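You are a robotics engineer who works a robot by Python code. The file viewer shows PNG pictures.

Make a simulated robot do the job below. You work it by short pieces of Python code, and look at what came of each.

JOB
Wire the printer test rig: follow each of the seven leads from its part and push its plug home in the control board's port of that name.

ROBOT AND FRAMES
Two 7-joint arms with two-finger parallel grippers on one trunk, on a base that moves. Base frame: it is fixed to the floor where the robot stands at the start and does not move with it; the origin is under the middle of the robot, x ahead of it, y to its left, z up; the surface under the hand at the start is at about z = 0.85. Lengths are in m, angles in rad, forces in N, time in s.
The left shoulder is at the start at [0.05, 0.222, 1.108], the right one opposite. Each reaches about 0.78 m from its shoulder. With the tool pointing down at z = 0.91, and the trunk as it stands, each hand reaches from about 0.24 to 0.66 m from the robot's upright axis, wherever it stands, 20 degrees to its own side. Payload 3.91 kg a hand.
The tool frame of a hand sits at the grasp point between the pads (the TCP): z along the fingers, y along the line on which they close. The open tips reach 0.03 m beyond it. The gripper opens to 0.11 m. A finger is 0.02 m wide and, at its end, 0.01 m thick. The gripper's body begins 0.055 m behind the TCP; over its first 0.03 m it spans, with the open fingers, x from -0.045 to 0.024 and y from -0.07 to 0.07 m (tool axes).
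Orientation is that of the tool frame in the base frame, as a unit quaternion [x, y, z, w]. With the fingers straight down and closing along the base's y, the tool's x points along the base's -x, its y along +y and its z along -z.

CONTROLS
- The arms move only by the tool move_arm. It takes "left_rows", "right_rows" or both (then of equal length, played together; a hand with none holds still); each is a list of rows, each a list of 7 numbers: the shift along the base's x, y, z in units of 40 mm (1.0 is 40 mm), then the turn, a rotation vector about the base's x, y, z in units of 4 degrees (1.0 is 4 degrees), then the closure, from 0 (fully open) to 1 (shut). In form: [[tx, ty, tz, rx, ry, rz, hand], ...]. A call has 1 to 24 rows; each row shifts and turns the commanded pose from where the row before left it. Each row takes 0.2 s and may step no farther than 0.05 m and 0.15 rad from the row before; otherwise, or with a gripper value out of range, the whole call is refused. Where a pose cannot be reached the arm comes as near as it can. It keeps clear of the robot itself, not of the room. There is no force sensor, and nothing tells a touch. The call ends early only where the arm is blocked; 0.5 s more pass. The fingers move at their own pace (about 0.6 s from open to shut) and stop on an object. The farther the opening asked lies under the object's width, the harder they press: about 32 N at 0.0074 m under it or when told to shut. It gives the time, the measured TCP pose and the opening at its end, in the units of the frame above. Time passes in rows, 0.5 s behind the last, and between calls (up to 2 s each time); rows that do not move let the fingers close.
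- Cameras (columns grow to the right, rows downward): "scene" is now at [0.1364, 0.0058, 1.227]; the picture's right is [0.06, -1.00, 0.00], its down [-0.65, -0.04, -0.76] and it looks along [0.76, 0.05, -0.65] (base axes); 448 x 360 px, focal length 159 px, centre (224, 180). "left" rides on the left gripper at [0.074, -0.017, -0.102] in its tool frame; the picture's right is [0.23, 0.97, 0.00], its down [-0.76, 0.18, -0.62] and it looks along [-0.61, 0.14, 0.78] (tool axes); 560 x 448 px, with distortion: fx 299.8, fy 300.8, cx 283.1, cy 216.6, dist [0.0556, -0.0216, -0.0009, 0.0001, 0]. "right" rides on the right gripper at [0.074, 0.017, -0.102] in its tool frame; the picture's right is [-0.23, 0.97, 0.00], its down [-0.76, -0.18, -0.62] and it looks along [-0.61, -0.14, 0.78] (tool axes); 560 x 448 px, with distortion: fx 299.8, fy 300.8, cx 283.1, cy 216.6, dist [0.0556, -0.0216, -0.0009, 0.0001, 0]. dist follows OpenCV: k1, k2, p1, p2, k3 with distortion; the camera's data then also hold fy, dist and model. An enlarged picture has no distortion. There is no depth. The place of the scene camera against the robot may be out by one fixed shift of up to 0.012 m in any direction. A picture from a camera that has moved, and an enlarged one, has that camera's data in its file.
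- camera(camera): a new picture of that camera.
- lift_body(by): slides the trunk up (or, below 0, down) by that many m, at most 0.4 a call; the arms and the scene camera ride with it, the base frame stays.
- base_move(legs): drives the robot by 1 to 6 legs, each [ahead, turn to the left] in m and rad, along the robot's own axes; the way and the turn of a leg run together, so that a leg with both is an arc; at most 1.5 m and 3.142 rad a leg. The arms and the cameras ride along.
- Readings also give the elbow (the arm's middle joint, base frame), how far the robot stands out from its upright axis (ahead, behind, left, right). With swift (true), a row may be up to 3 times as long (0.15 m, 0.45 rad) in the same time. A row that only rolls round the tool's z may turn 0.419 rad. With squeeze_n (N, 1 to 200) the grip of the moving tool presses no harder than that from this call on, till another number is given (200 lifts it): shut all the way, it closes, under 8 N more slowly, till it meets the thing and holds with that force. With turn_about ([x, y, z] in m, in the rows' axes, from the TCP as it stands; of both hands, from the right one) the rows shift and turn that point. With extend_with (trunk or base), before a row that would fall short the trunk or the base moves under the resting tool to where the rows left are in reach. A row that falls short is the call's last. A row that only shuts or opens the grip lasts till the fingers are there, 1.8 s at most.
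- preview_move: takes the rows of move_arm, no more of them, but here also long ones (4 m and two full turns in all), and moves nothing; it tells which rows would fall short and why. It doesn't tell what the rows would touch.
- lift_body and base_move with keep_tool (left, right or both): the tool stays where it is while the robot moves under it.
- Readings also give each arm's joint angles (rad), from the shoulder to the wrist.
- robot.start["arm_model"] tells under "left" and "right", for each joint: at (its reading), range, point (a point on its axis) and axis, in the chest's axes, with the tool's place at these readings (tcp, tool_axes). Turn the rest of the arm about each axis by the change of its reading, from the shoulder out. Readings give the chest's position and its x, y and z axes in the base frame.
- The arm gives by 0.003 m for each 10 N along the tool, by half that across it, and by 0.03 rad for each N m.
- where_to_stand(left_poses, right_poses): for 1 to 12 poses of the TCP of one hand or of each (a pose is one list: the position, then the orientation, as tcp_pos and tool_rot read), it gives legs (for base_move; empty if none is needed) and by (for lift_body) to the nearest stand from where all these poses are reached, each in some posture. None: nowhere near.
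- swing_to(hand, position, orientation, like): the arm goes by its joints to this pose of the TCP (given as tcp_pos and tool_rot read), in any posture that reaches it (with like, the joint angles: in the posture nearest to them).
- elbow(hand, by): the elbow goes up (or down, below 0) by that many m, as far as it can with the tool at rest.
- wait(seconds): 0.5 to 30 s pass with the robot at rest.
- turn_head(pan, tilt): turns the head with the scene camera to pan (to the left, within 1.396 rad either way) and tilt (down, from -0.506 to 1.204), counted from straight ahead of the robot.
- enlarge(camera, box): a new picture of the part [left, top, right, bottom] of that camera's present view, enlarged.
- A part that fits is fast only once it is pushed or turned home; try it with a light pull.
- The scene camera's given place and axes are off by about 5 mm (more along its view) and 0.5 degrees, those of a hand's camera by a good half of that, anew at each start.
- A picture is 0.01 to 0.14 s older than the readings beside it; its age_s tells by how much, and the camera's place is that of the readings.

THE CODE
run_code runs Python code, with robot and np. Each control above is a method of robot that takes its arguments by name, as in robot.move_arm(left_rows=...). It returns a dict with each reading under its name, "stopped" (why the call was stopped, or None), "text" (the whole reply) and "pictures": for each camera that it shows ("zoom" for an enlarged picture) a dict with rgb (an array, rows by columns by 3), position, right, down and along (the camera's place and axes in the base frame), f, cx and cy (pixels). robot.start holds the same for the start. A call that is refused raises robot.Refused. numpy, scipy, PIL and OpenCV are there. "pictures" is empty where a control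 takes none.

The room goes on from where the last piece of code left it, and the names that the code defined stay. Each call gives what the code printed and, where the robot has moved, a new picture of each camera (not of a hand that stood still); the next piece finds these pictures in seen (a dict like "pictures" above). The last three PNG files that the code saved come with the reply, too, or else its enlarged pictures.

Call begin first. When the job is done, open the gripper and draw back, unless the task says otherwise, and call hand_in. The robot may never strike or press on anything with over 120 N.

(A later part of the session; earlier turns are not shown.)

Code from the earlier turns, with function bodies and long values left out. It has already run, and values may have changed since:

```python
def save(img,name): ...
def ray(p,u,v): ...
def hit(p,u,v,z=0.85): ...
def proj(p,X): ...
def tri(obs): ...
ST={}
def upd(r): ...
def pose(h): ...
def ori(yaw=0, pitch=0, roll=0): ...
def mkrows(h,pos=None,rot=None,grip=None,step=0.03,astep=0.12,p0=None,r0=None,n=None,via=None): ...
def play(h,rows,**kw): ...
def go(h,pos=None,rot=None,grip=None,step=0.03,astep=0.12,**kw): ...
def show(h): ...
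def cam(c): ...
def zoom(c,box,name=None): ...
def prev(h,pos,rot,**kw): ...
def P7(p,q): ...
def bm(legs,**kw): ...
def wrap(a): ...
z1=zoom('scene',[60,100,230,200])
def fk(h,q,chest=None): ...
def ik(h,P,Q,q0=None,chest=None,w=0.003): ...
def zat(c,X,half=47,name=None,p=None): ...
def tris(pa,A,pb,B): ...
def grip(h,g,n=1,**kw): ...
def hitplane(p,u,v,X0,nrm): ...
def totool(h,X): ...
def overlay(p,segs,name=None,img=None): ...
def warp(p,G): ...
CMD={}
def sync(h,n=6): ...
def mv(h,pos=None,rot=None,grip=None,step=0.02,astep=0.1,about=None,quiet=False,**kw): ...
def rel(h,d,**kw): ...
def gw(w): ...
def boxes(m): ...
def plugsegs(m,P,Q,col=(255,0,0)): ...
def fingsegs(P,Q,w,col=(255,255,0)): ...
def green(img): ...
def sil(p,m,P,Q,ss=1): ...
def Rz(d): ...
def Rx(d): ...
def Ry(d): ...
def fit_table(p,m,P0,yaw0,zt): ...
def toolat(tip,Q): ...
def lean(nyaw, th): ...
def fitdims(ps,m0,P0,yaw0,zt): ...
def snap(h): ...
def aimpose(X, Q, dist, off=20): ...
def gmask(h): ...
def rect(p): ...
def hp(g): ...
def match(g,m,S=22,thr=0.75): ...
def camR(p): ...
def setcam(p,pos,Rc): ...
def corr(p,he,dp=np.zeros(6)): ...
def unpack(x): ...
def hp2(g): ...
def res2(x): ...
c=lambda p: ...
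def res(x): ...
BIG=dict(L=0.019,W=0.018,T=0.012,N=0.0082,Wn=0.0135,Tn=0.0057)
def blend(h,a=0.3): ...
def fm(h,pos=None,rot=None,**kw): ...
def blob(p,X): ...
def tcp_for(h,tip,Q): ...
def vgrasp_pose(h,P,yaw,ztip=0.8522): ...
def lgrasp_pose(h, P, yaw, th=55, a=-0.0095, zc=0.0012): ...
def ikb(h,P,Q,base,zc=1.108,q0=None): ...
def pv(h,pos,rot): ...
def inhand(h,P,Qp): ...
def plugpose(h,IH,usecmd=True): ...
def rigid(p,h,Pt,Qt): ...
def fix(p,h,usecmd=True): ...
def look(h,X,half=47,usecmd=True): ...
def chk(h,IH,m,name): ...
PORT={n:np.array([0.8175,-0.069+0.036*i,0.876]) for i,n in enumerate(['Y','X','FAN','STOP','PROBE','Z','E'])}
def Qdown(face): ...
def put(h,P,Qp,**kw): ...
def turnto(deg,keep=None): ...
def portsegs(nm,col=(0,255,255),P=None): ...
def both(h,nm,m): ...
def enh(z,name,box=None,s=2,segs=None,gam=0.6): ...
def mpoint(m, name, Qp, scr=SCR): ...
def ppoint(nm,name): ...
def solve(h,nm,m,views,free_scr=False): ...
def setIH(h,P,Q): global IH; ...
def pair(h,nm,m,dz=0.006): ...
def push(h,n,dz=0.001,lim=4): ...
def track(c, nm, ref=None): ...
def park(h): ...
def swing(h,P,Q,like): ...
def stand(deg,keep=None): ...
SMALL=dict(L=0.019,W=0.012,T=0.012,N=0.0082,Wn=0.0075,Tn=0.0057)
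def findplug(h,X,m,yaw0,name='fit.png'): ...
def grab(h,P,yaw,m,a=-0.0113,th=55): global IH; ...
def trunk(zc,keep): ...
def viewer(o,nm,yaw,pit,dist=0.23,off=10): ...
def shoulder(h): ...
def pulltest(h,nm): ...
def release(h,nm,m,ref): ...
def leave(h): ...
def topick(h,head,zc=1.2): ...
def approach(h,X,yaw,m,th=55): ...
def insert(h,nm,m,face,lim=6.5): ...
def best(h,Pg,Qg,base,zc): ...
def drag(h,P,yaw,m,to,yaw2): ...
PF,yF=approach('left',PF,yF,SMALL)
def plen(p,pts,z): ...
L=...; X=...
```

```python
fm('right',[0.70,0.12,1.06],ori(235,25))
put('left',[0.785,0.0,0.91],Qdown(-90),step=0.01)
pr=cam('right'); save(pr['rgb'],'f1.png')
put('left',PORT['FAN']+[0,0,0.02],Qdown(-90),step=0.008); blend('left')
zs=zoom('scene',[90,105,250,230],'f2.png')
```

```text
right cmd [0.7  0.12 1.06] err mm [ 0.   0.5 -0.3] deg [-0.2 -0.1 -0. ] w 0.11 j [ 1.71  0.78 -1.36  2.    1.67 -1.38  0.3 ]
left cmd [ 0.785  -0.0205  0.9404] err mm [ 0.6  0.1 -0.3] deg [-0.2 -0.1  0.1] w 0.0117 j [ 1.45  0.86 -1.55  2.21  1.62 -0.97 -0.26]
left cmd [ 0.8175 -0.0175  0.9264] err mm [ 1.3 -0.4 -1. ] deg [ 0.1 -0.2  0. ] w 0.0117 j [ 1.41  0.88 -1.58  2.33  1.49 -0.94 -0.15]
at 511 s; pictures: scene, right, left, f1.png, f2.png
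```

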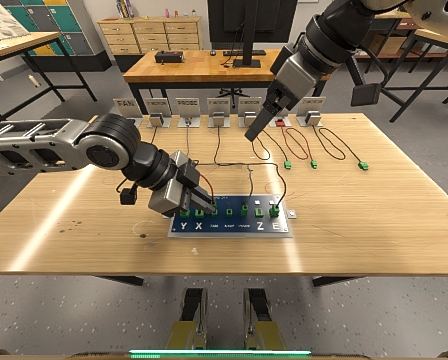

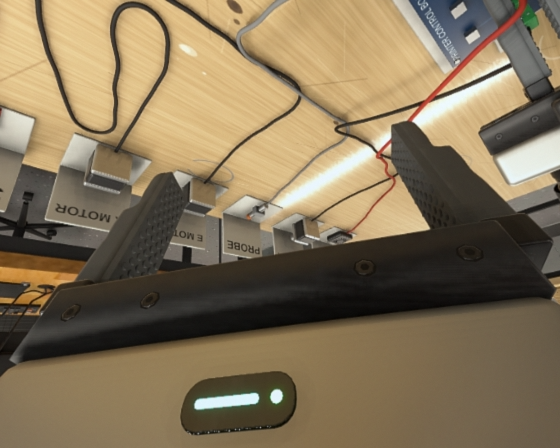

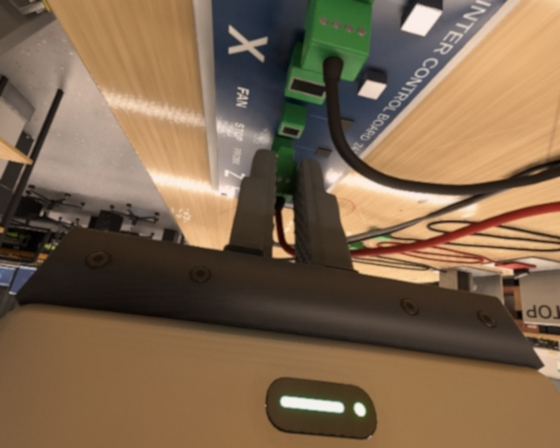

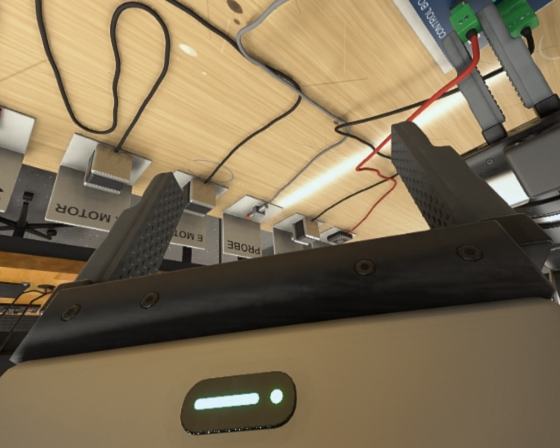

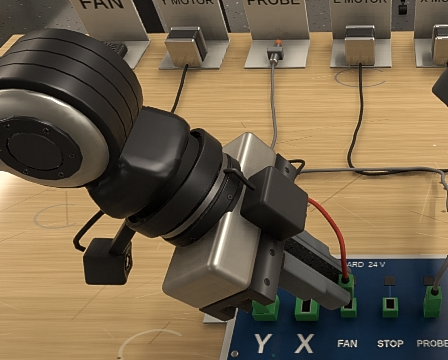

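```python
P,Q=viewer('right','FAN',255,30)
fm('right',P+[0.0,0.05,0.04],Q); fm('right',P,Q)
put('left',PORT['FAN']+[0,0,0.0082+0.002],Qdown(-90),step=0.008); blend('left')
ea,eb=pair('left','FAN',SMALL)
```

```text
viewer [0.826  0.0346 1.0059] tips [0.8221 0.0202 0.9799] [ 1.5921  0.6373 -1.3982  2.3619  1.4923 -1.2131  0.4553] 0.0
right cmd [0.826  0.0846 1.0459] err mm [ 1.3 -0.3 -1.1] deg [ 0.   0.2 -0.1] w 0.11 j [ 1.67  0.84 -1.29  2.4   1.73 -1.26  0.31]
right cmd [0.826  0.0346 1.0059] err mm [ 0.   1.7 -0.3] deg [ 0.1  0.1 -0.1] w 0.11 j [ 1.64  0.64 -1.43  2.36  1.51 -1.18  0.46]
left cmd [ 0.8175 -0.0175  0.9166] err mm [ 0.1 -0.2  0.3] deg [-0.  -0.1 -0.1] w 0.0117 j [ 1.4   0.87 -1.6   2.32  1.47 -0.92 -0.15]
at 515 s; pictures: scene, right, left, f1.png, f2.png
```

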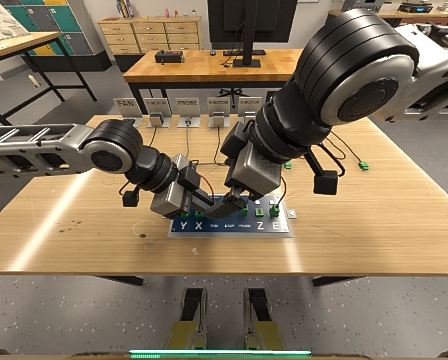

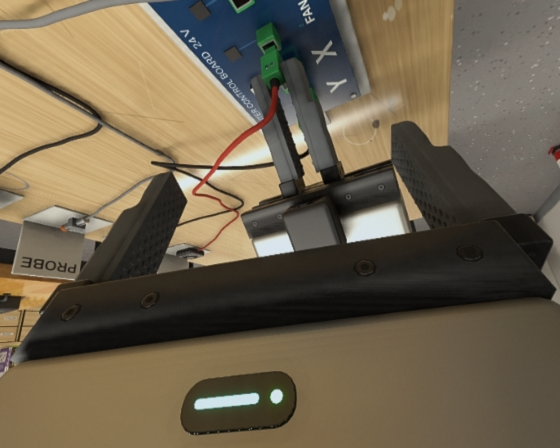

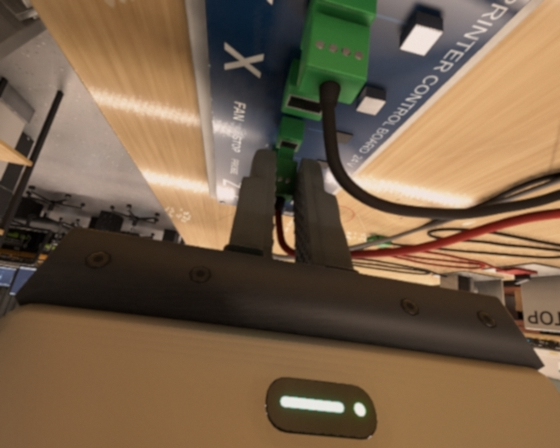

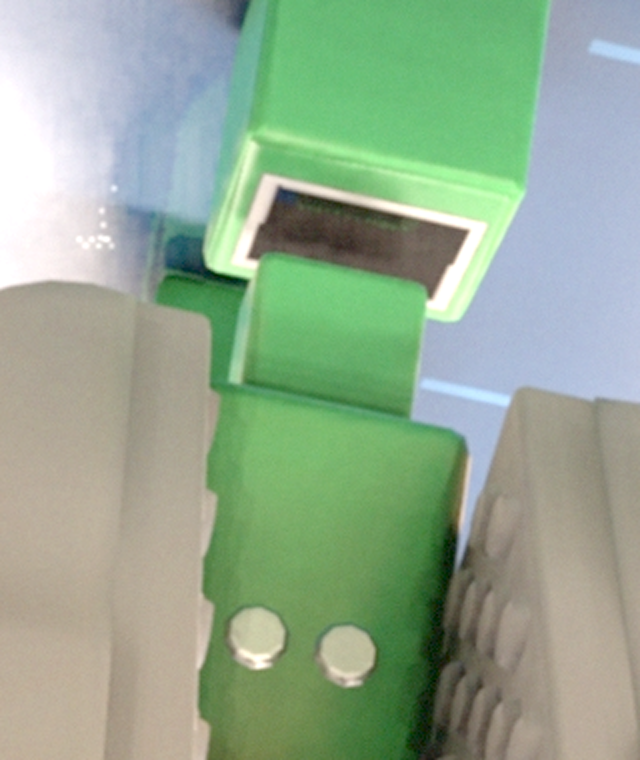

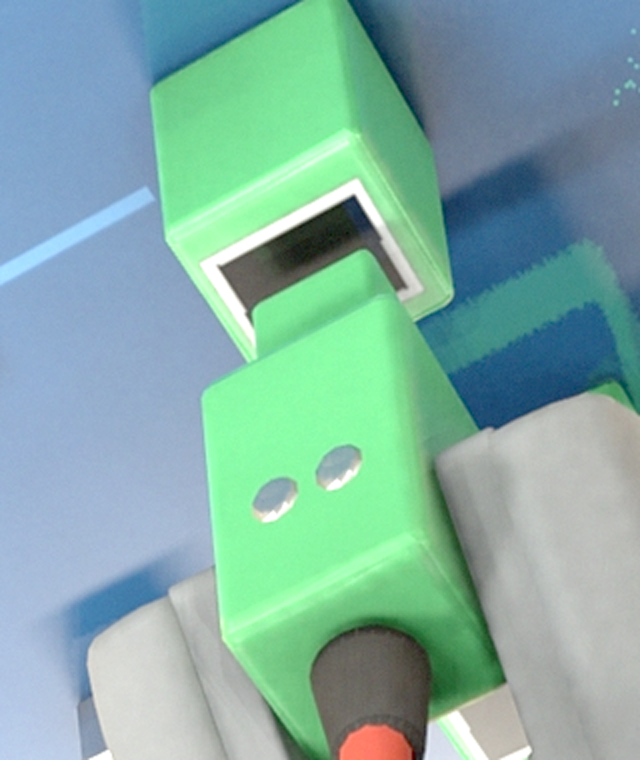

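```python
VA={'p+-':(264,173),'p--':(489,223),'p-+':(445,311),'p++':(231,263),'n+-':(262,251),'n--':(428,285),'f--':(469,435),'s2-':(257,634),'s1-':(347,652)}
VB={'p-+':(200,264),'p++':(359,177),'p+-':(426,290),'n-+':(251,307),'n++':(367,246),'f-+':(200,392),'f++':(390,291),'r++':(422,535),'r-+':(223,640),'s1+':(275,497),'s2+':(338,465)}
Pp,Qp,scr,zs=solve('left','FAN',SMALL,[(ea,VA),(eb,VB)])
setIH('left',Pp,Qp)
put('left',PORT['FAN']+[0,0,SMALL['N']+0.0008],Qdown(-90),step=0.004)
ea,eb=pair('left','FAN',SMALL)
```

```text
rms px 1.6 max 6.1 cam shifts [ 0.5  1.2  0.6 -0.8 -1.3  0.5] 
nose tip - port (mm) [ 0.75 -0.41  3.23] tilt deg [-1.27 -0.05  0.24] sd [0.08 0.13 0.1  0.41 0.27 0.53]
IH [ 0.0001 -0.0007  0.0356] [179.7864 -53.7416  -0.0683]
left cmd [ 0.8167 -0.018   0.9138] err mm [-0.6  0.4 -0.5] deg [-0.1 -0.3  0.2] w 0.0117 j [ 1.38  0.89 -1.6   2.31  1.48 -0.9  -0.18]
at 516 s; pictures: scene, left, f1.png, f2.png
```

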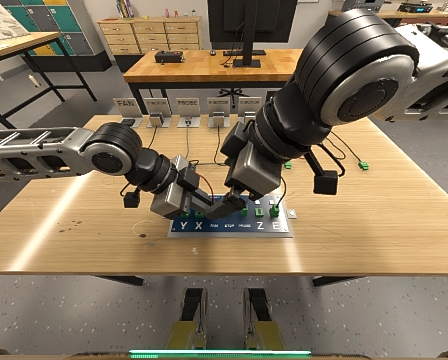

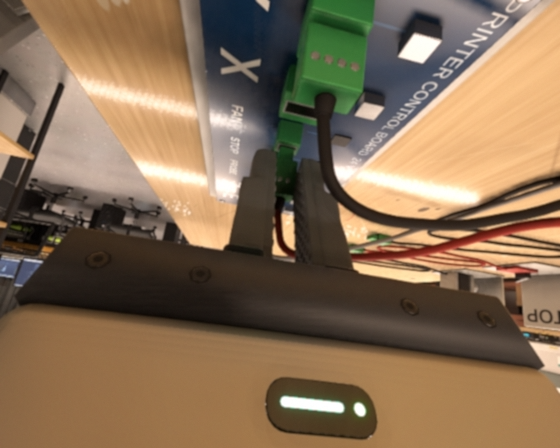

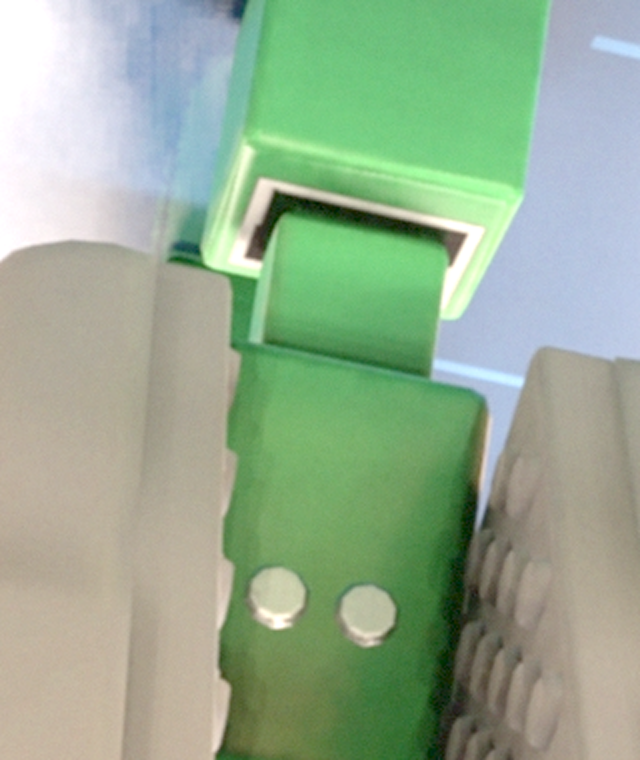

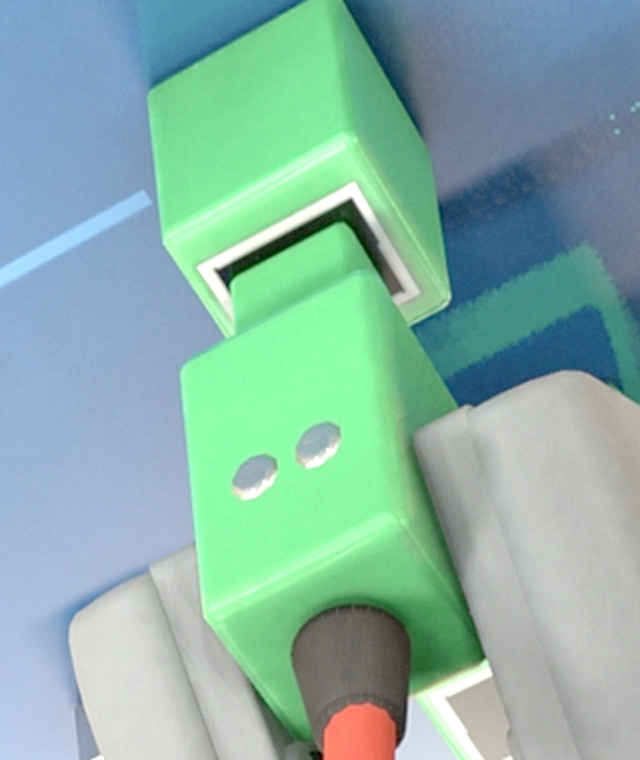

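```python
VA={'p+-':(261,177),'p--':(486,227),'p++':(229,265),'n+-':(283,209),'n--':(449,243),'f--':(489,396),'s2-':(277,594),'s1-':(368,612)}
VB={'p-+':(196,267),'p++':(355,181),'p+-':(422,293),'n-+':(229,279),'n++':(346,218),'f-+':(179,367),'f++':(368,266),'r++':(399,515),'r-+':(203,618),'s1+':(255,474),'s2+':(318,442)}
Pp,Qp,scr,zs=solve('left','FAN',SMALL,[(ea,VA),(eb,VB)])
setIH('left',Pp,Qp)
insert('left','FAN',SMALL,-90)
ea,eb=pair('left','FAN',SMALL)
```

```text
rms px 1.8 max 4.5 cam shifts [ 0.4  1.1  0.4 -0.7 -1.3  0.3] 
nose tip - port (mm) [-0.   -0.12  0.59] tilt deg [-0.23 -0.32  0.27] sd [0.08 0.14 0.11 0.44 0.28 0.55]
IH [ 0.0003 -0.0006  0.0358] [179.957  -53.5123  -0.6112]
cmd 7.7 actual ~8.1 err [-0.7  0.5  0.4] ff 0.0 0.0117
cmd 6.7 actual ~8.7 err [1.3 0.1 2. ] ff 0.0 0.0117
cmd 5.7 actual ~6.5 err [-0.9 -0.8  0.8] ff 0.2 0.0117
cmd 4.7 actual ~6.3 err [-0.9 -0.8  1.6] ff 0.1 0.0117
cmd 3.7 actual ~6.6 err [0.6 0.9 2.9] ff 0.2 0.0117
cmd 2.7 actual ~6.3 err [0.7 0.7 3.6] ff 0.4 0.0117
cmd 1.7 actual ~4.2 err [ 0.9 -0.3  2.5] ff 0.6 0.0117
cmd 0.7 actual ~4.1 err [ 1.  -0.3  3.4] ff 0.6 0.0117
cmd -0.3 actual ~3.6 err [-1.  -1.6  3.9] ff 0.7 0.0117
cmd -1.3 actual ~1.4 err [-0.2 -1.3  2.7] ff 0.8 0.0117
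cmd -2.3 actual ~1.9 err [ 1.6 -0.8  4.2] ff 0.7 0.0117
cmd -3.3 actual ~0.6 err [ 1.3 -1.1  3.9] ff 0.9 0.0117
cmd -4.3 actual ~0.6 err [ 1.3 -1.1  4.9] ff 0.9 0.0117
cmd -5.3 actual ~0.5 err [ 1.4 -1.4  5.8] ff 1.0 0.0117
at 522 s; pictures: scene, left, f1.png, f2.png
```

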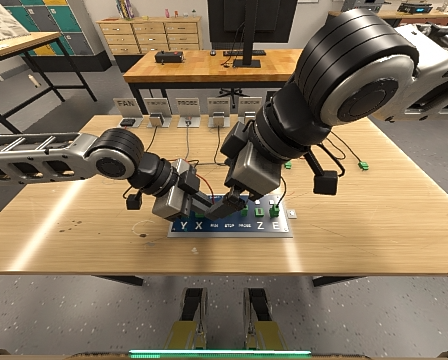

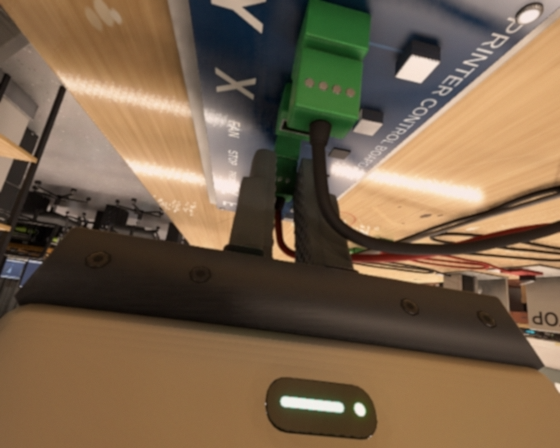

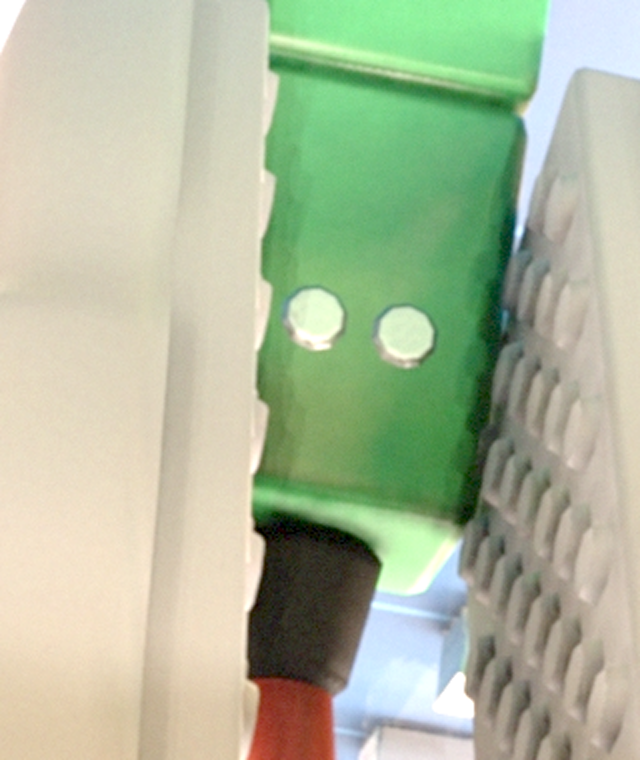

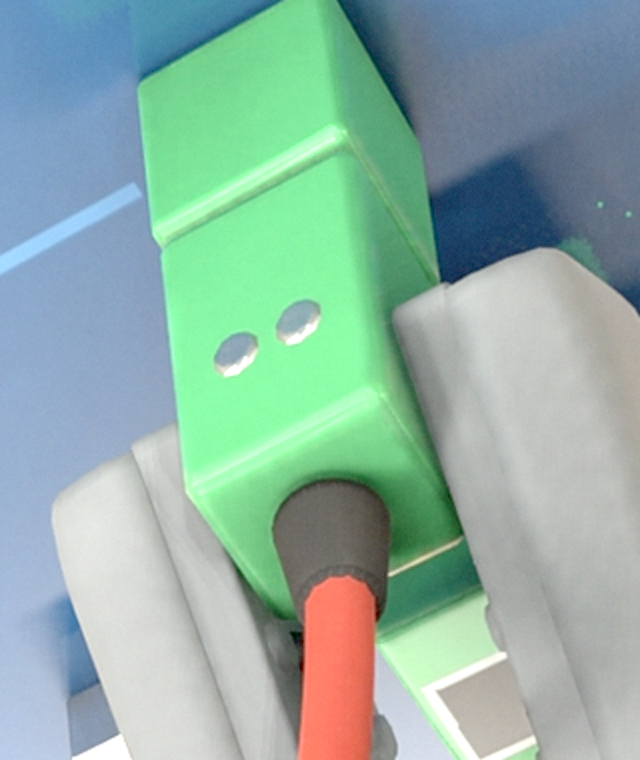

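```python
ref=pulltest('left','FAN')
release('left','FAN',SMALL,ref)
ea,eb=pair('left','FAN',SMALL); save(np.hstack([ea['rgb'],eb['rgb']])[::2,::2],'f1.png'); import os; os.remove('f2.png')
```

```text
plug rise vs port -0.13 mm [ 1 -1] match 0.98 0.99
shoulder cmd above port 0.5 err [ 1.4 -0.2  0.1] [-0.2 -0.1 -0.1] 0.0117
shoulder cmd above port 1.7 err [ 1.4 -0.1 -1.1] [-0.1 -0.1  0. ] 0.0117
   plug rise vs port -0.15 mm [ 0 -1] match 0.99 1.0
shoulder cmd above port -2.3 err [ 1.4 -0.1  2.9] [-0.2 -0.1  0.1] 0.0117
shoulder cmd above port -0.3 err [ 1.3 -0.2  0.9] [-0.1 -0.2 -0. ] 0.0117
left cmd [ 0.8168 -0.0477  0.9449] err mm [-0.3  1.3  0.4] deg [-0.1 -0.2 -0. ] w 0.0237 j [ 1.43  1.01 -1.52  2.35  1.64 -0.96 -0.3 ]
   plug rise vs port 0.00 mm [0 0] match 0.96 0.98
at 527 s; pictures: scene, left, f1.png
```

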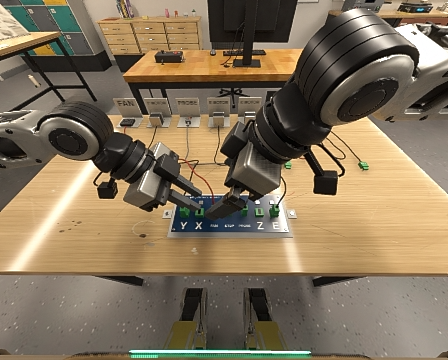

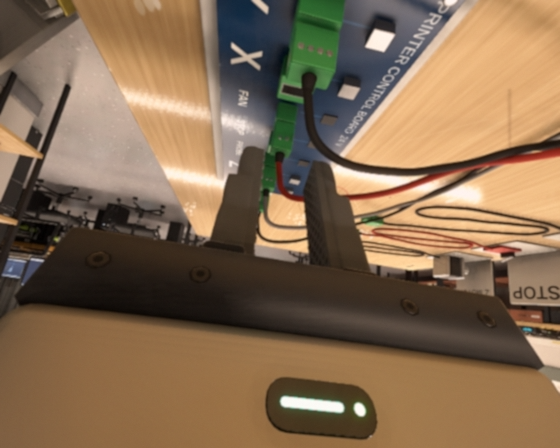

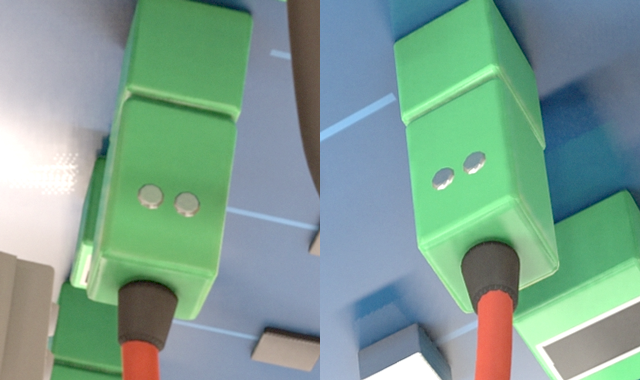

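```python
tz=CMD['left'][1].apply([0,0,1]); rel('left',-tz*0.04+[0.005,0,0],step=0.015)
fm('right',CMD['right'][0]+[0,0.03,0.03],quiet=True)
park('left')
fm('right',[0.78,0.12,1.05],ori(230,12),quiet=True); fm('right',[0.72,0.23,1.04],ori(180,-5),step=0.03)
topick('right',217)
ps=cam('scene'); zoom('scene',[120,110,380,270],'f3.png')
PX,yX=approach('right',[0.646,0.228,0.856],5,BIG)
```

```text
left cmd [ 0.8217 -0.0711  0.9772] err mm [-0.3 -0.2 -0.2] deg [-0.  -0.1 -0. ] w 0.0237 j [ 1.48  1.11 -1.45  2.38  1.79 -1.03 -0.37]
left cmd [ 0.78 -0.25  1.09] err mm [-0.6  0.3  1.1] deg [0.1 0.2 0.3] w 0.0237 j [ 1.81  1.26 -1.26  2.15  1.86 -1.82  0.52]
right cmd [0.72 0.23 1.04] err mm [-1.1 -0.3 -0.2] deg [-0.1  0.3 -0.1] w 0.11 j [ 1.85  0.85 -1.56  1.84  1.88 -1.78  1.03]
chest [1.1234, 0.0283, 1.2029]
base [1.1249, 0.0284, -2.49]
sync left [ 1.0167 -0.401   1.1724] [0.471  0.6139 0.5804]
sync right [ 0.6799 -0.0549  1.1223] [0.2693 0.9284 0.5117]
preview: every row is in reach
right cmd [0.6158 0.2257 0.9366] err mm [-0.3  0.4  1.4] deg [-0.2  0.   0.1] w 0.0363 j [ 1.32  1.23 -1.8   1.12  2.09 -2.    0.43]
right cmd [0.6098 0.2251 0.8986] err mm [-0.5 -1.1  0.2] deg [-0.1 -0.1  0.1] w 0.0363 j [ 1.22  1.13 -1.8   0.98  2.09 -1.94  0.34]
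plug [0.6536 0.2255 0.856 ] -6.8 misfit 0.064 meas-cmd [-0.6  0.1  0.8]
preview: every row is in reach
at 551 s; pictures: scene, right, left, f3.png, f2.png, f1.png
```

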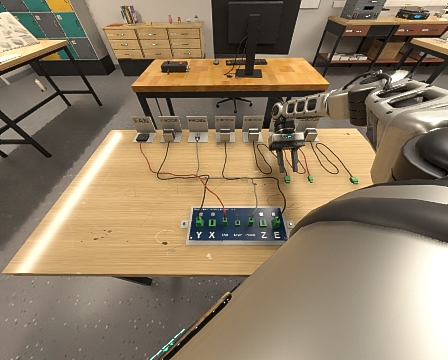

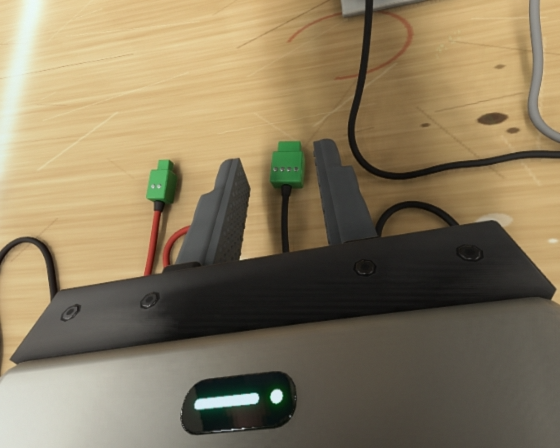

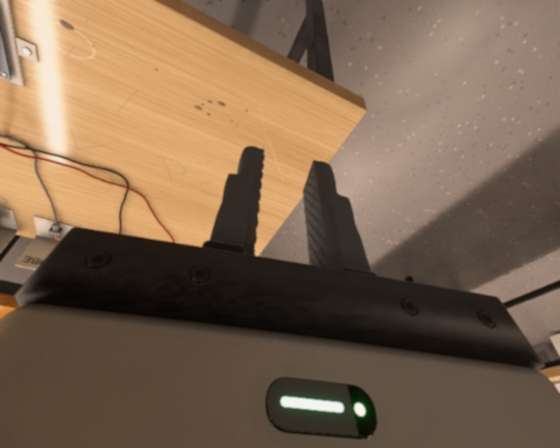

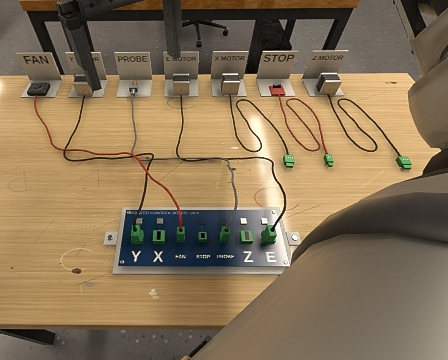

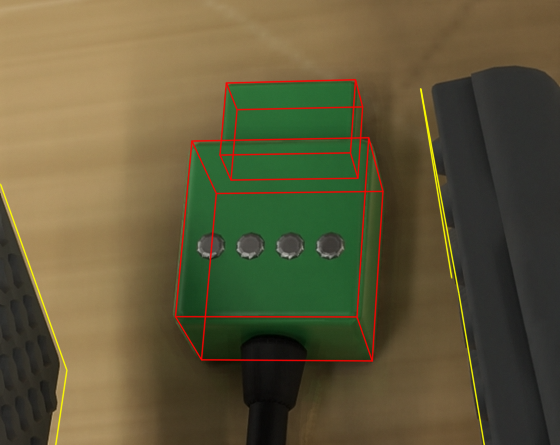

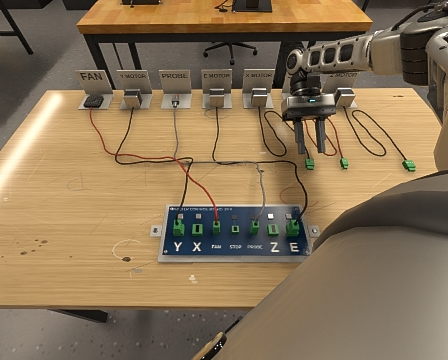

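```python
grab('right',PX,yX,BIG,a=-0.012)
put('right',[0.68,0.21,0.93],Rz(0)*Ry(45),astep=0.08)
stand(180,'right'); trunk(1.12,'both'); sync('left',4); sync('right',4)
put('right',[0.70,0.14,0.95],Qdown(45),astep=0.08)
put('right',[0.73,0.04,0.96],Qdown(90),astep=0.08)
put('right',PORT['X']+[0,0,0.08],Qdown(90),step=0.015); blend('right')
grip('left',0)
P,Q=viewer('left','X',115,25,0.24)
fm('left',P+[0.0,-0.09,0.05],Q)
put('right',PORT['X']+[0,0,0.025],Qdown(90),step=0.01); blend('right')
```

```text
right cmd [0.623  0.2294 0.8844] err mm [-0.6  0.5  1.7] deg [ 0.1 -0.1  0. ] w 0.0363 j [ 1.14  1.2  -1.78  1.    2.22 -1.85  0.44]
right cmd [0.623  0.2294 0.8764] err mm [-0.8 -1.   0. ] deg [ 0.1 -0.2  0.2] w 0.0363 j [ 1.12  1.18 -1.78  0.98  2.22 -1.84  0.42]
width 0.0178
IH [0.001 0.    0.037]
right cmd [0.623  0.2294 0.9164] err mm [-0.6  0.1 -0.1] deg [ 0.1  0.  -0.1] w 0.0178 j [ 1.2   1.27 -1.74  1.09  2.2  -1.9   0.51]
right cmd [0.6726 0.21   0.9662] err mm [-0.7  1.5 -0.1] deg [-0.1 -0.2 -0.1] w 0.0178 j [ 1.4   1.79 -1.59  2.14  1.65 -1.49  0.98]
base [1.1237, 0.028, 3.137]
sync left [ 0.7779 -0.2462  1.1724] [0.37   0.4899 0.3961]
sync right [0.6733 0.2128 0.9663] [0.3897 0.1658 0.3562]
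chest [1.1246, 0.0276, 1.1199]
sync left [ 0.7779 -0.246   1.1725] [0.3202 0.3202 0.7758]
sync right [0.6721 0.212  0.966 ] [0.6538 0.5099 0.4555]
right cmd [0.7144 0.1544 0.9808] err mm [0.1 1.3 2.1] deg [ 0.1 -0.2  0.1] w 0.0178 j [ 1.52  1.03 -1.45  2.26  1.33 -1.1   0.5 ]
right cmd [0.73   0.0604 0.9908] err mm [0.8 1.  1. ] deg [-0.2 -0.1  0. ] w 0.0178 j [ 1.45  0.72 -1.38  1.98  1.74 -1.13 -0.36]
right cmd [ 0.8175 -0.0126  0.9868] err mm [0.5 0.8 1.4] deg [-0.1  0.1 -0.4] w 0.0178 j [ 1.53  0.52 -1.44  2.2   1.54 -1.07  0.12]
viewer [ 0.8291 -0.0579  1.0164] tips [ 0.8238 -0.0464  0.9892] [ 1.713   0.9151 -1.3879  2.4752  1.6634 -1.2915  0.4729] 0.0001
left cmd [ 0.8291 -0.1479  1.0664] err mm [ 0.6  0.6 -0.6] deg [-0.1  0.1  0.3] w 0.11 j [ 1.82  1.28 -1.28  2.43  1.98 -1.42  0.1 ]
right cmd [ 0.8175 -0.0126  0.9318] err mm [ 1.6 -0.4 -0.2] deg [-0.2  0.1 -0.2] w 0.0178 j [ 1.41  0.53 -1.54  2.2   1.37 -1.    0.11]
at 588 s; pictures: scene, right, left, f1.png
```

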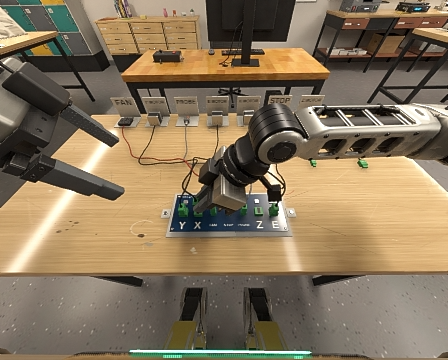

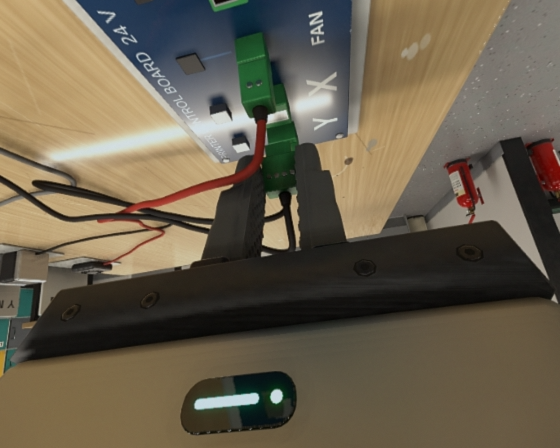

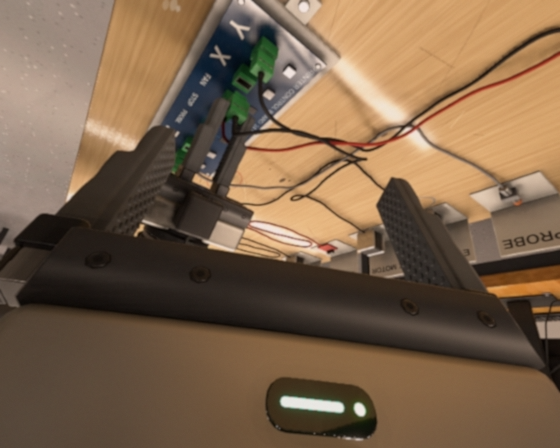

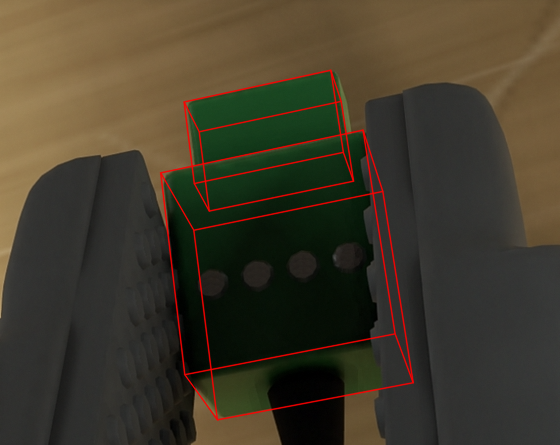

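```python
fm('left',P,Q)
put('right',PORT['X']+[0,0,0.0082+0.005],Qdown(90),step=0.006); blend('right')
ea,eb=pair('right','X',BIG)
```

```text
left cmd [ 0.8291 -0.0579  1.0164] err mm [-0.2  0.1  1. ] deg [-0.1 -0.  -0.1] w 0.11 j [ 1.74  0.92 -1.43  2.47  1.66 -1.27  0.47]
right cmd [ 0.8175 -0.0126  0.92  ] err mm [-0.1  2.   0.4] deg [-0.1  0.1  0.3] w 0.0178 j [ 1.39  0.53 -1.56  2.19  1.34 -0.98  0.09]
at 591 s; pictures: scene, right, left, f1.png, f2.png
```

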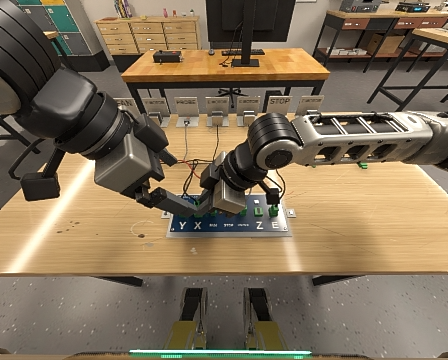

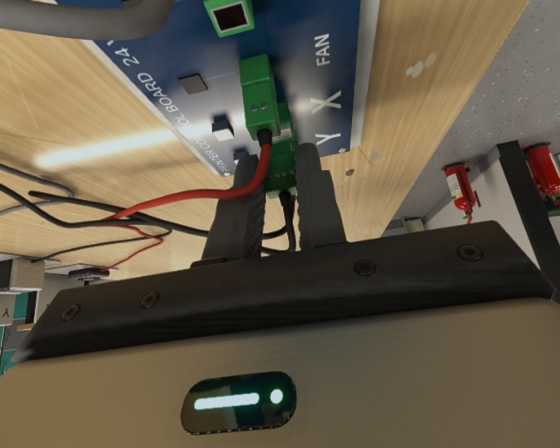

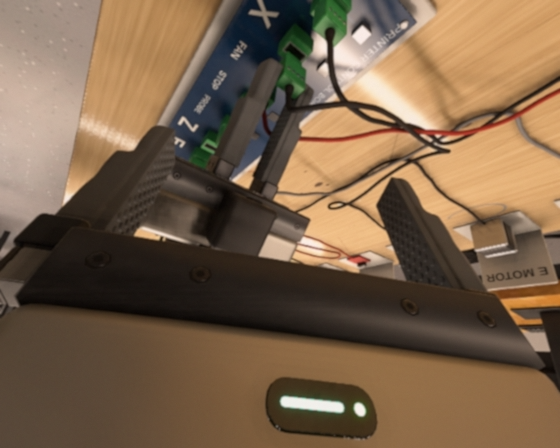

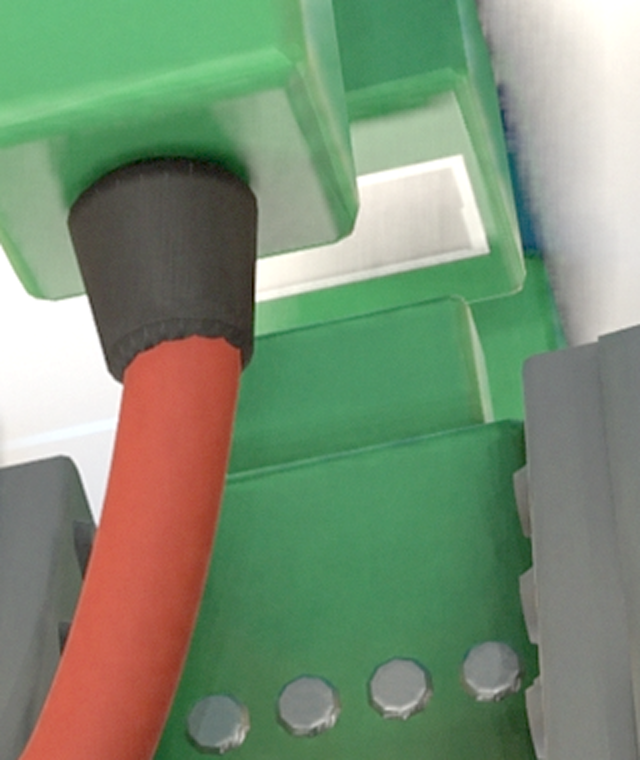

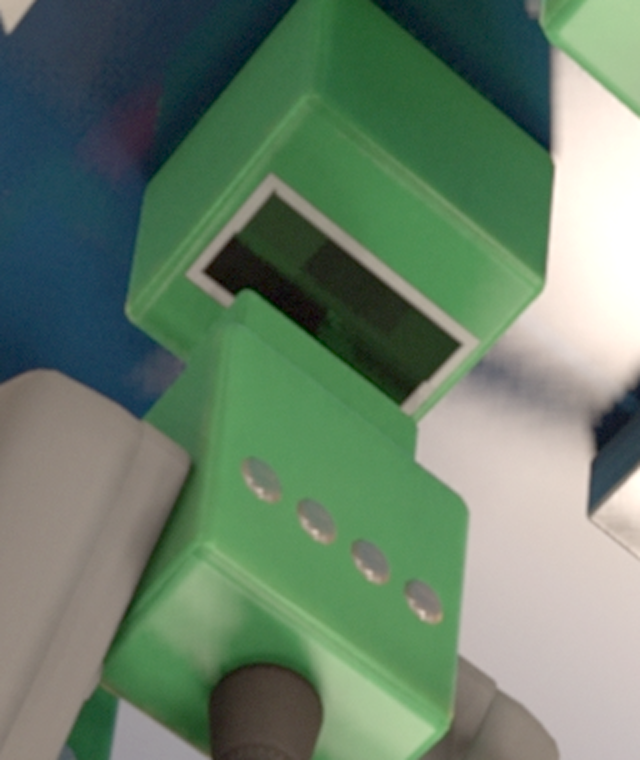

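```python
VA={'p++':(462,155),'p+-':(489,252),'n++':(463,294),'s1+':(218,720),'s2+':(308,702),'s3+':(399,685),'s4+':(491,667)}
VB={'p+-':(272,173),'p--':(478,343),'p++':(186,275),'n+-':(246,286),'n--':(417,421),'f+-':(235,318),'f--':(470,507),'r+-':(203,545),'r--':(450,728),'s4-':(261,478),'s3-':(316,519),'s2-':(370,560),'s1-':(423,600)}
Pp,Qp,scr,zs=solve('right','X',BIG,[(ea,VA),(eb,VB)])
setIH('right',Pp,Qp)
put('right',PORT['X']+[0,0,BIG['N']+0.001],Qdown(90),step=0.004)
ea,eb=pair('right','X',BIG)
```

```text
rms px 1.3 max 4.1 cam shifts [ 0.  -0.5  1.  -0.1  0.4  0.3] 
nose tip - port (mm) [0.63 1.23 6.81] tilt deg [-0.47 -0.06 -0.3 ] sd [0.1  0.14 0.14 0.37 0.27 0.46]
IH [0.0006 0.0006 0.0352] [-179.7239  -55.4484    0.1464]
right cmd [ 0.8168 -0.0135  0.9145] err mm [1.3 0.3 0.1] deg [ 0.1 -0.   0. ] w 0.0178 j [ 1.38  0.52 -1.57  2.18  1.33 -0.99  0.09]
at 592 s; pictures: scene, right, f1.png, f2.png
```

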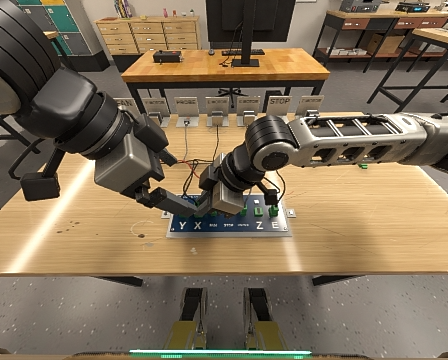

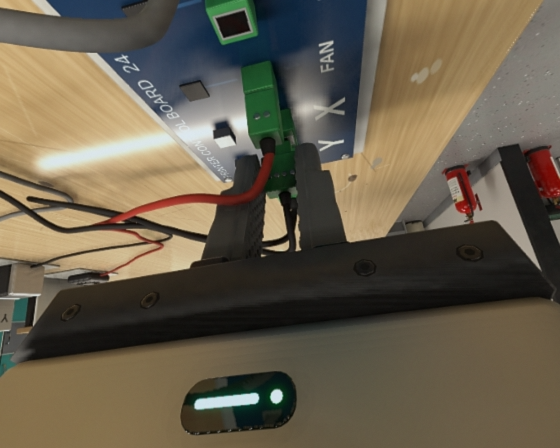

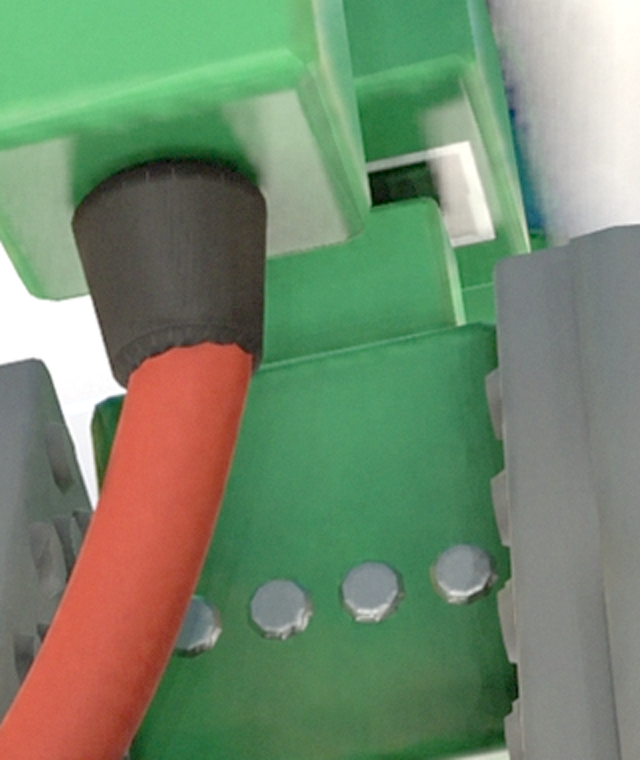

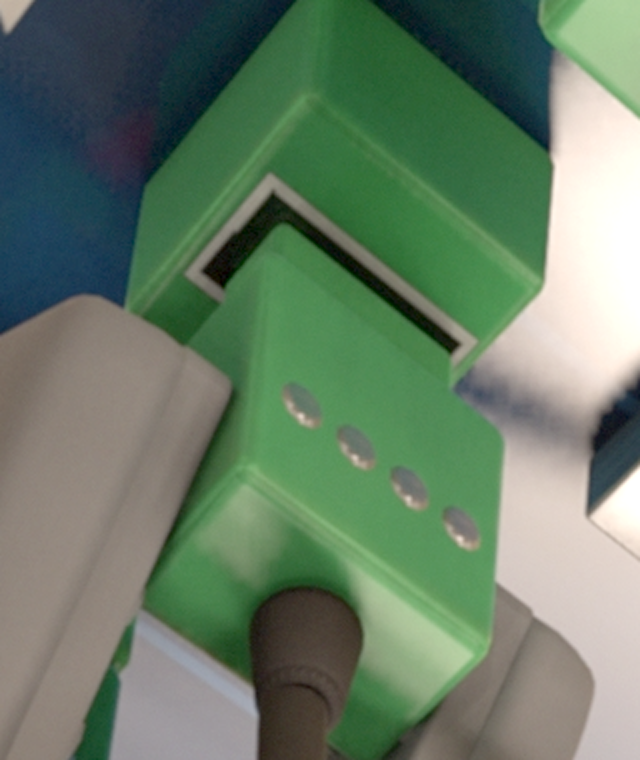

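```python
VA={'p++':(469,142),'p+-':(496,238),'n++':(435,195),'s2+':(280,606),'s3+':(371,589),'s4+':(463,571)}
VB={'p+-':(271,173),'p--':(477,342),'p++':(185,274),'n+-':(282,220),'n--':(452,355),'f+-':(273,248),'f--':(506,437),'r+-':(245,467),'r--':(489,651),'s4-':(301,404),'s3-':(355,445),'s2-':(409,486),'s1-':(461,526)}
Pp,Qp,scr,zs=solve('right','X',BIG,[(ea,VA),(eb,VB)])
setIH('right',Pp,Qp)
insert('right','X',BIG,90)
ea,eb=pair('right','X',BIG)
```

```text
rms px 1.2 max 3.5 cam shifts [-0.3 -1.   1.1 -0.2  0.4  0.3] 
nose tip - port (mm) [-0.44 -0.22  1.32] tilt deg [ 0.13 -0.02 -0.12] sd [0.1  0.14 0.13 0.36 0.27 0.44]
IH [0.0002 0.0002 0.035 ] [-179.6348  -55.3157    0.1799]
cmd 7.7 actual ~9.1 err [-0.2  1.5  1.4] ff 0.0 0.0178
cmd 6.7 actual ~9.9 err [-0.5  2.5  3.2] ff 0.1 0.0178
cmd 5.7 actual ~7.8 err [-0.6  0.9  2.1] ff 0.4 0.0178
cmd 4.7 actual ~7.7 err [-0.5  0.9  3. ] ff 0.4 0.0178
cmd 3.7 actual ~6.4 err [-0.5  2.2  2.7] ff 0.5 0.0178
cmd 2.7 actual ~5.7 err [-1.  2.  3.] ff 0.5 0.0178
cmd 1.7 actual ~5.4 err [-1.1  2.   3.7] ff 0.6 0.0178
cmd 0.7 actual ~4.9 err [-0.5  1.9  4.2] ff 0.7 0.0178
cmd -0.3 actual ~2.7 err [0.5 1.5 3. ] ff 0.8 0.0178
cmd -1.3 actual ~2.4 err [0.5 1.4 3.7] ff 0.8 0.0178
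cmd -2.3 actual ~1.5 err [-0.5  1.5  3.8] ff 0.8 0.0178
cmd -3.3 actual ~0.8 err [-0.4  1.7  4.1] ff 0.9 0.0178
cmd -4.3 actual ~0.6 err [-0.4  1.8  4.9] ff 0.9 0.0178
cmd -5.3 actual ~0.5 err [-0.3  2.   5.8] ff 1.0 0.0178
at 598 s; pictures: scene, right, f1.png, f2.png
```

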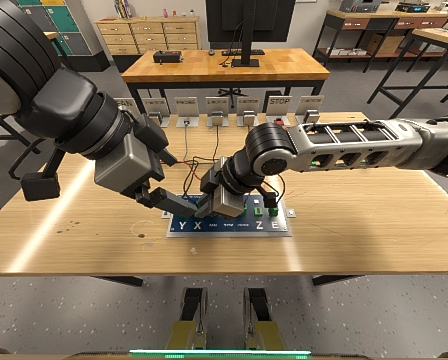

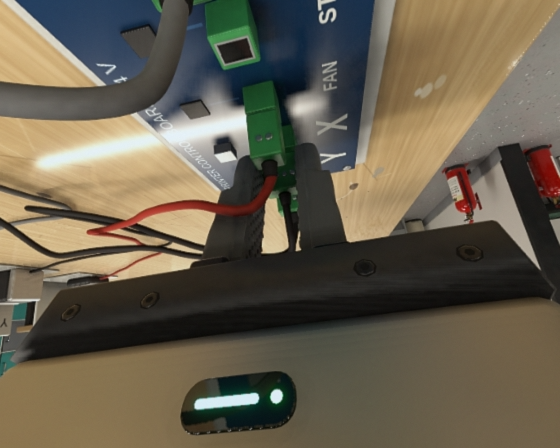

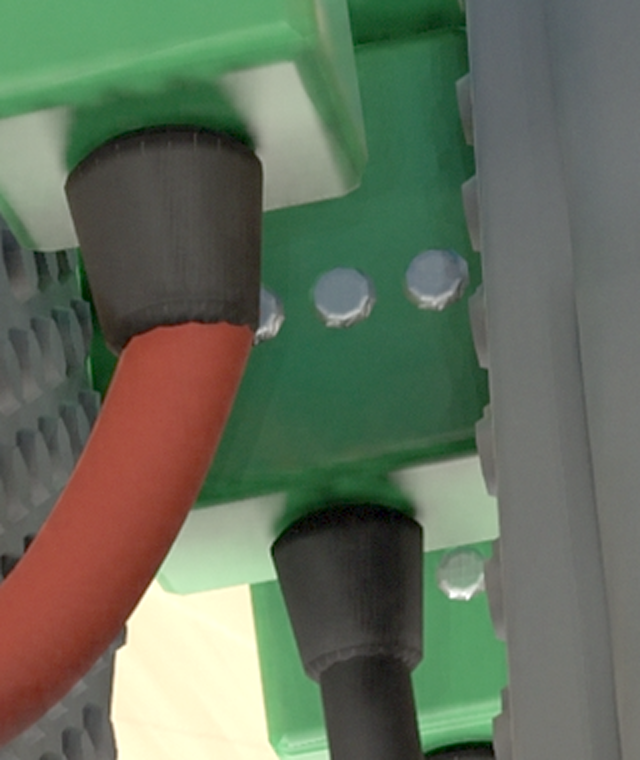

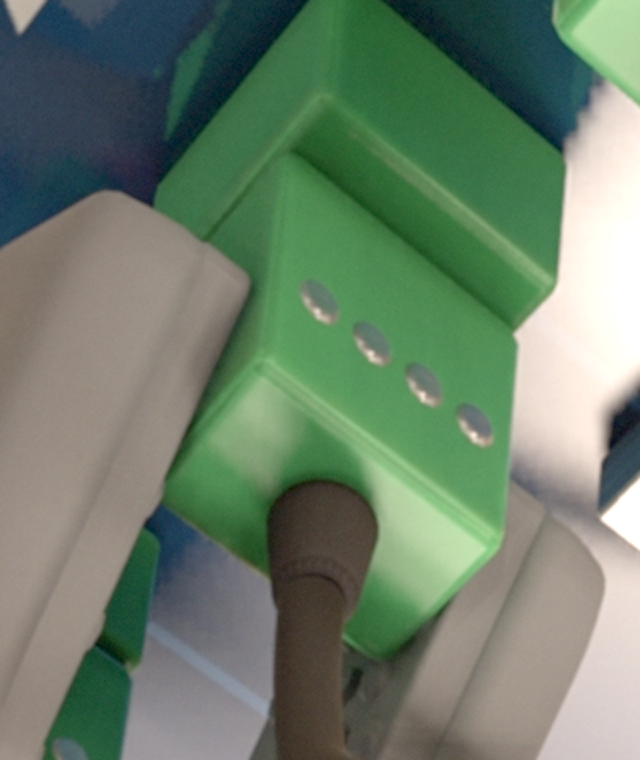

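```python
def release2(h,nm,m,ref):
    o='left' if h=='right' else 'right'
    push(h,1,dz=0.004,lim=99); push(h,1,dz=-0.002,lim=99)
    grip(h,gw(m['W']+0.010))
    rel(h,[0,0.006,0.018],step=0.008,quiet=True); rel(h,[0,0.03,0.04],step=0.012); blend(h)
    track(o,nm,ref)
ref=pulltest('right','X')
release2('right','X',BIG,ref)
ea,eb=pair('right','X',BIG); save(np.hstack([ea['rgb'],eb['rgb']])[::2,::2],'f1.png'); os.remove('f2.png')
```

```text
plug rise vs port 0.00 mm [0 0] match 0.97 1.0
shoulder cmd above port 0.5 err [-0.4  0.8 -0. ] [-0.2 -0.1 -0.1] 0.0178
shoulder cmd above port 1.7 err [-0.4  0.7 -1.1] [ 0.3  0.1 -0.3] 0.0178
   plug rise vs port -0.18 mm [ 0 -1] match 0.97 1.0
shoulder cmd above port -2.3 err [-0.4  0.8  2.9] [-0.   0.1 -0.3] 0.0178
shoulder cmd above port -0.3 err [-0.4  0.8  0.9] [-0.  -0.  -0.2] 0.0178
right cmd [0.8172 0.0228 0.9626] err mm [-1.3  1.9 -0.5] deg [-0.   0.1  0.1] w 0.0279 j [ 1.46  0.66 -1.47  2.26  1.52 -1.05  0.  ]
   plug rise vs port 0.47 mm [3 3] match 0.92 0.92
at 603 s; pictures: scene, right, f1.png
```

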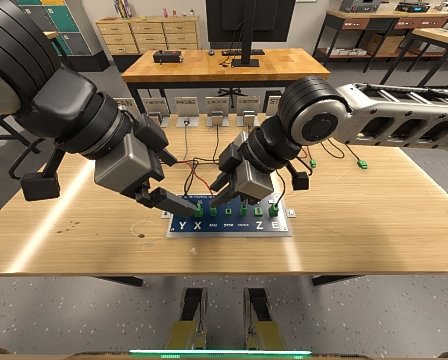

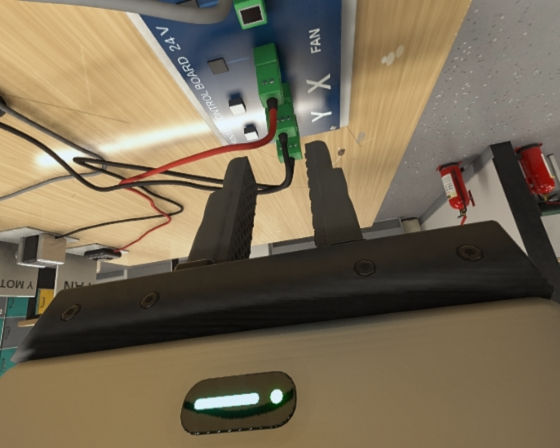

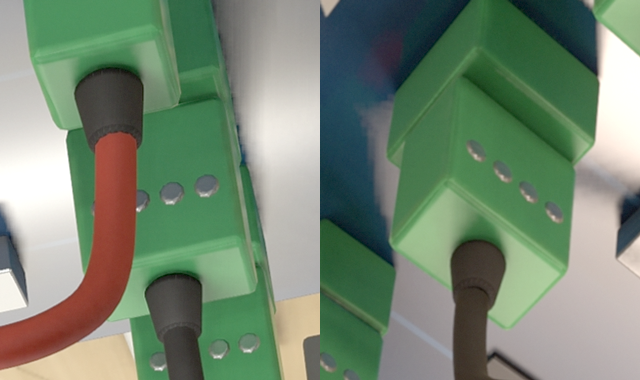

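```python
def after_right():
    fm('left',CMD['left'][0]+[0,-0.03,0.03],quiet=True); park('left')
    rel('right',[0,0.02,0.04],quiet=True)
    fm('right',[0.78,max(0.12,CMD['right'][0][1]),1.05],ori(235,12),quiet=True); fm('right',[0.72,0.23,1.04],ori(180,-5),step=0.03)
after_right()
topick('right',220)
zoom('scene',[120,110,380,270],'f3.png')
for yw in(-5,):
    Pg,Qg=lgrasp_pose('right',[0.653,0.31,0.856],yw,th=55,a=-0.0115); print(best('right',Pg,Qg,(1.124,0.03,220),1.2)); pv('right',Pg+[0,0,0.06],Qg)
```

```text
left cmd [ 0.78 -0.25  1.09] err mm [-1.8 -0.5 -1. ] deg [0.3 0.2 0.2] w 0.11 j [ 1.92  1.28 -1.36  2.15  1.88 -1.8   0.51]
right cmd [0.72 0.23 1.04] err mm [-0.5 -0.3 -0.3] deg [-0.2 -0.4 -0. ] w 0.0279 j [ 1.78  0.84 -1.51  1.83  1.85 -1.79  1.03]
chest [1.1245, 0.0288, 1.1986]
base [1.122, 0.0304, -2.443]
sync left [ 1.0416 -0.4073  1.1588] [0.4023 0.1299 0.6016]
sync right [ 0.6854 -0.0804  1.1095] [0.3041 0.5804 0.3832]
(array([ 1.4776,  1.2595, -2.5156,  0.9005,  2.4497, -1.7645,  0.0829]), np.float64(2.554653162870745e-05))
preview: every row is in reach
at 621 s; pictures: scene, right, left, f3.png
```

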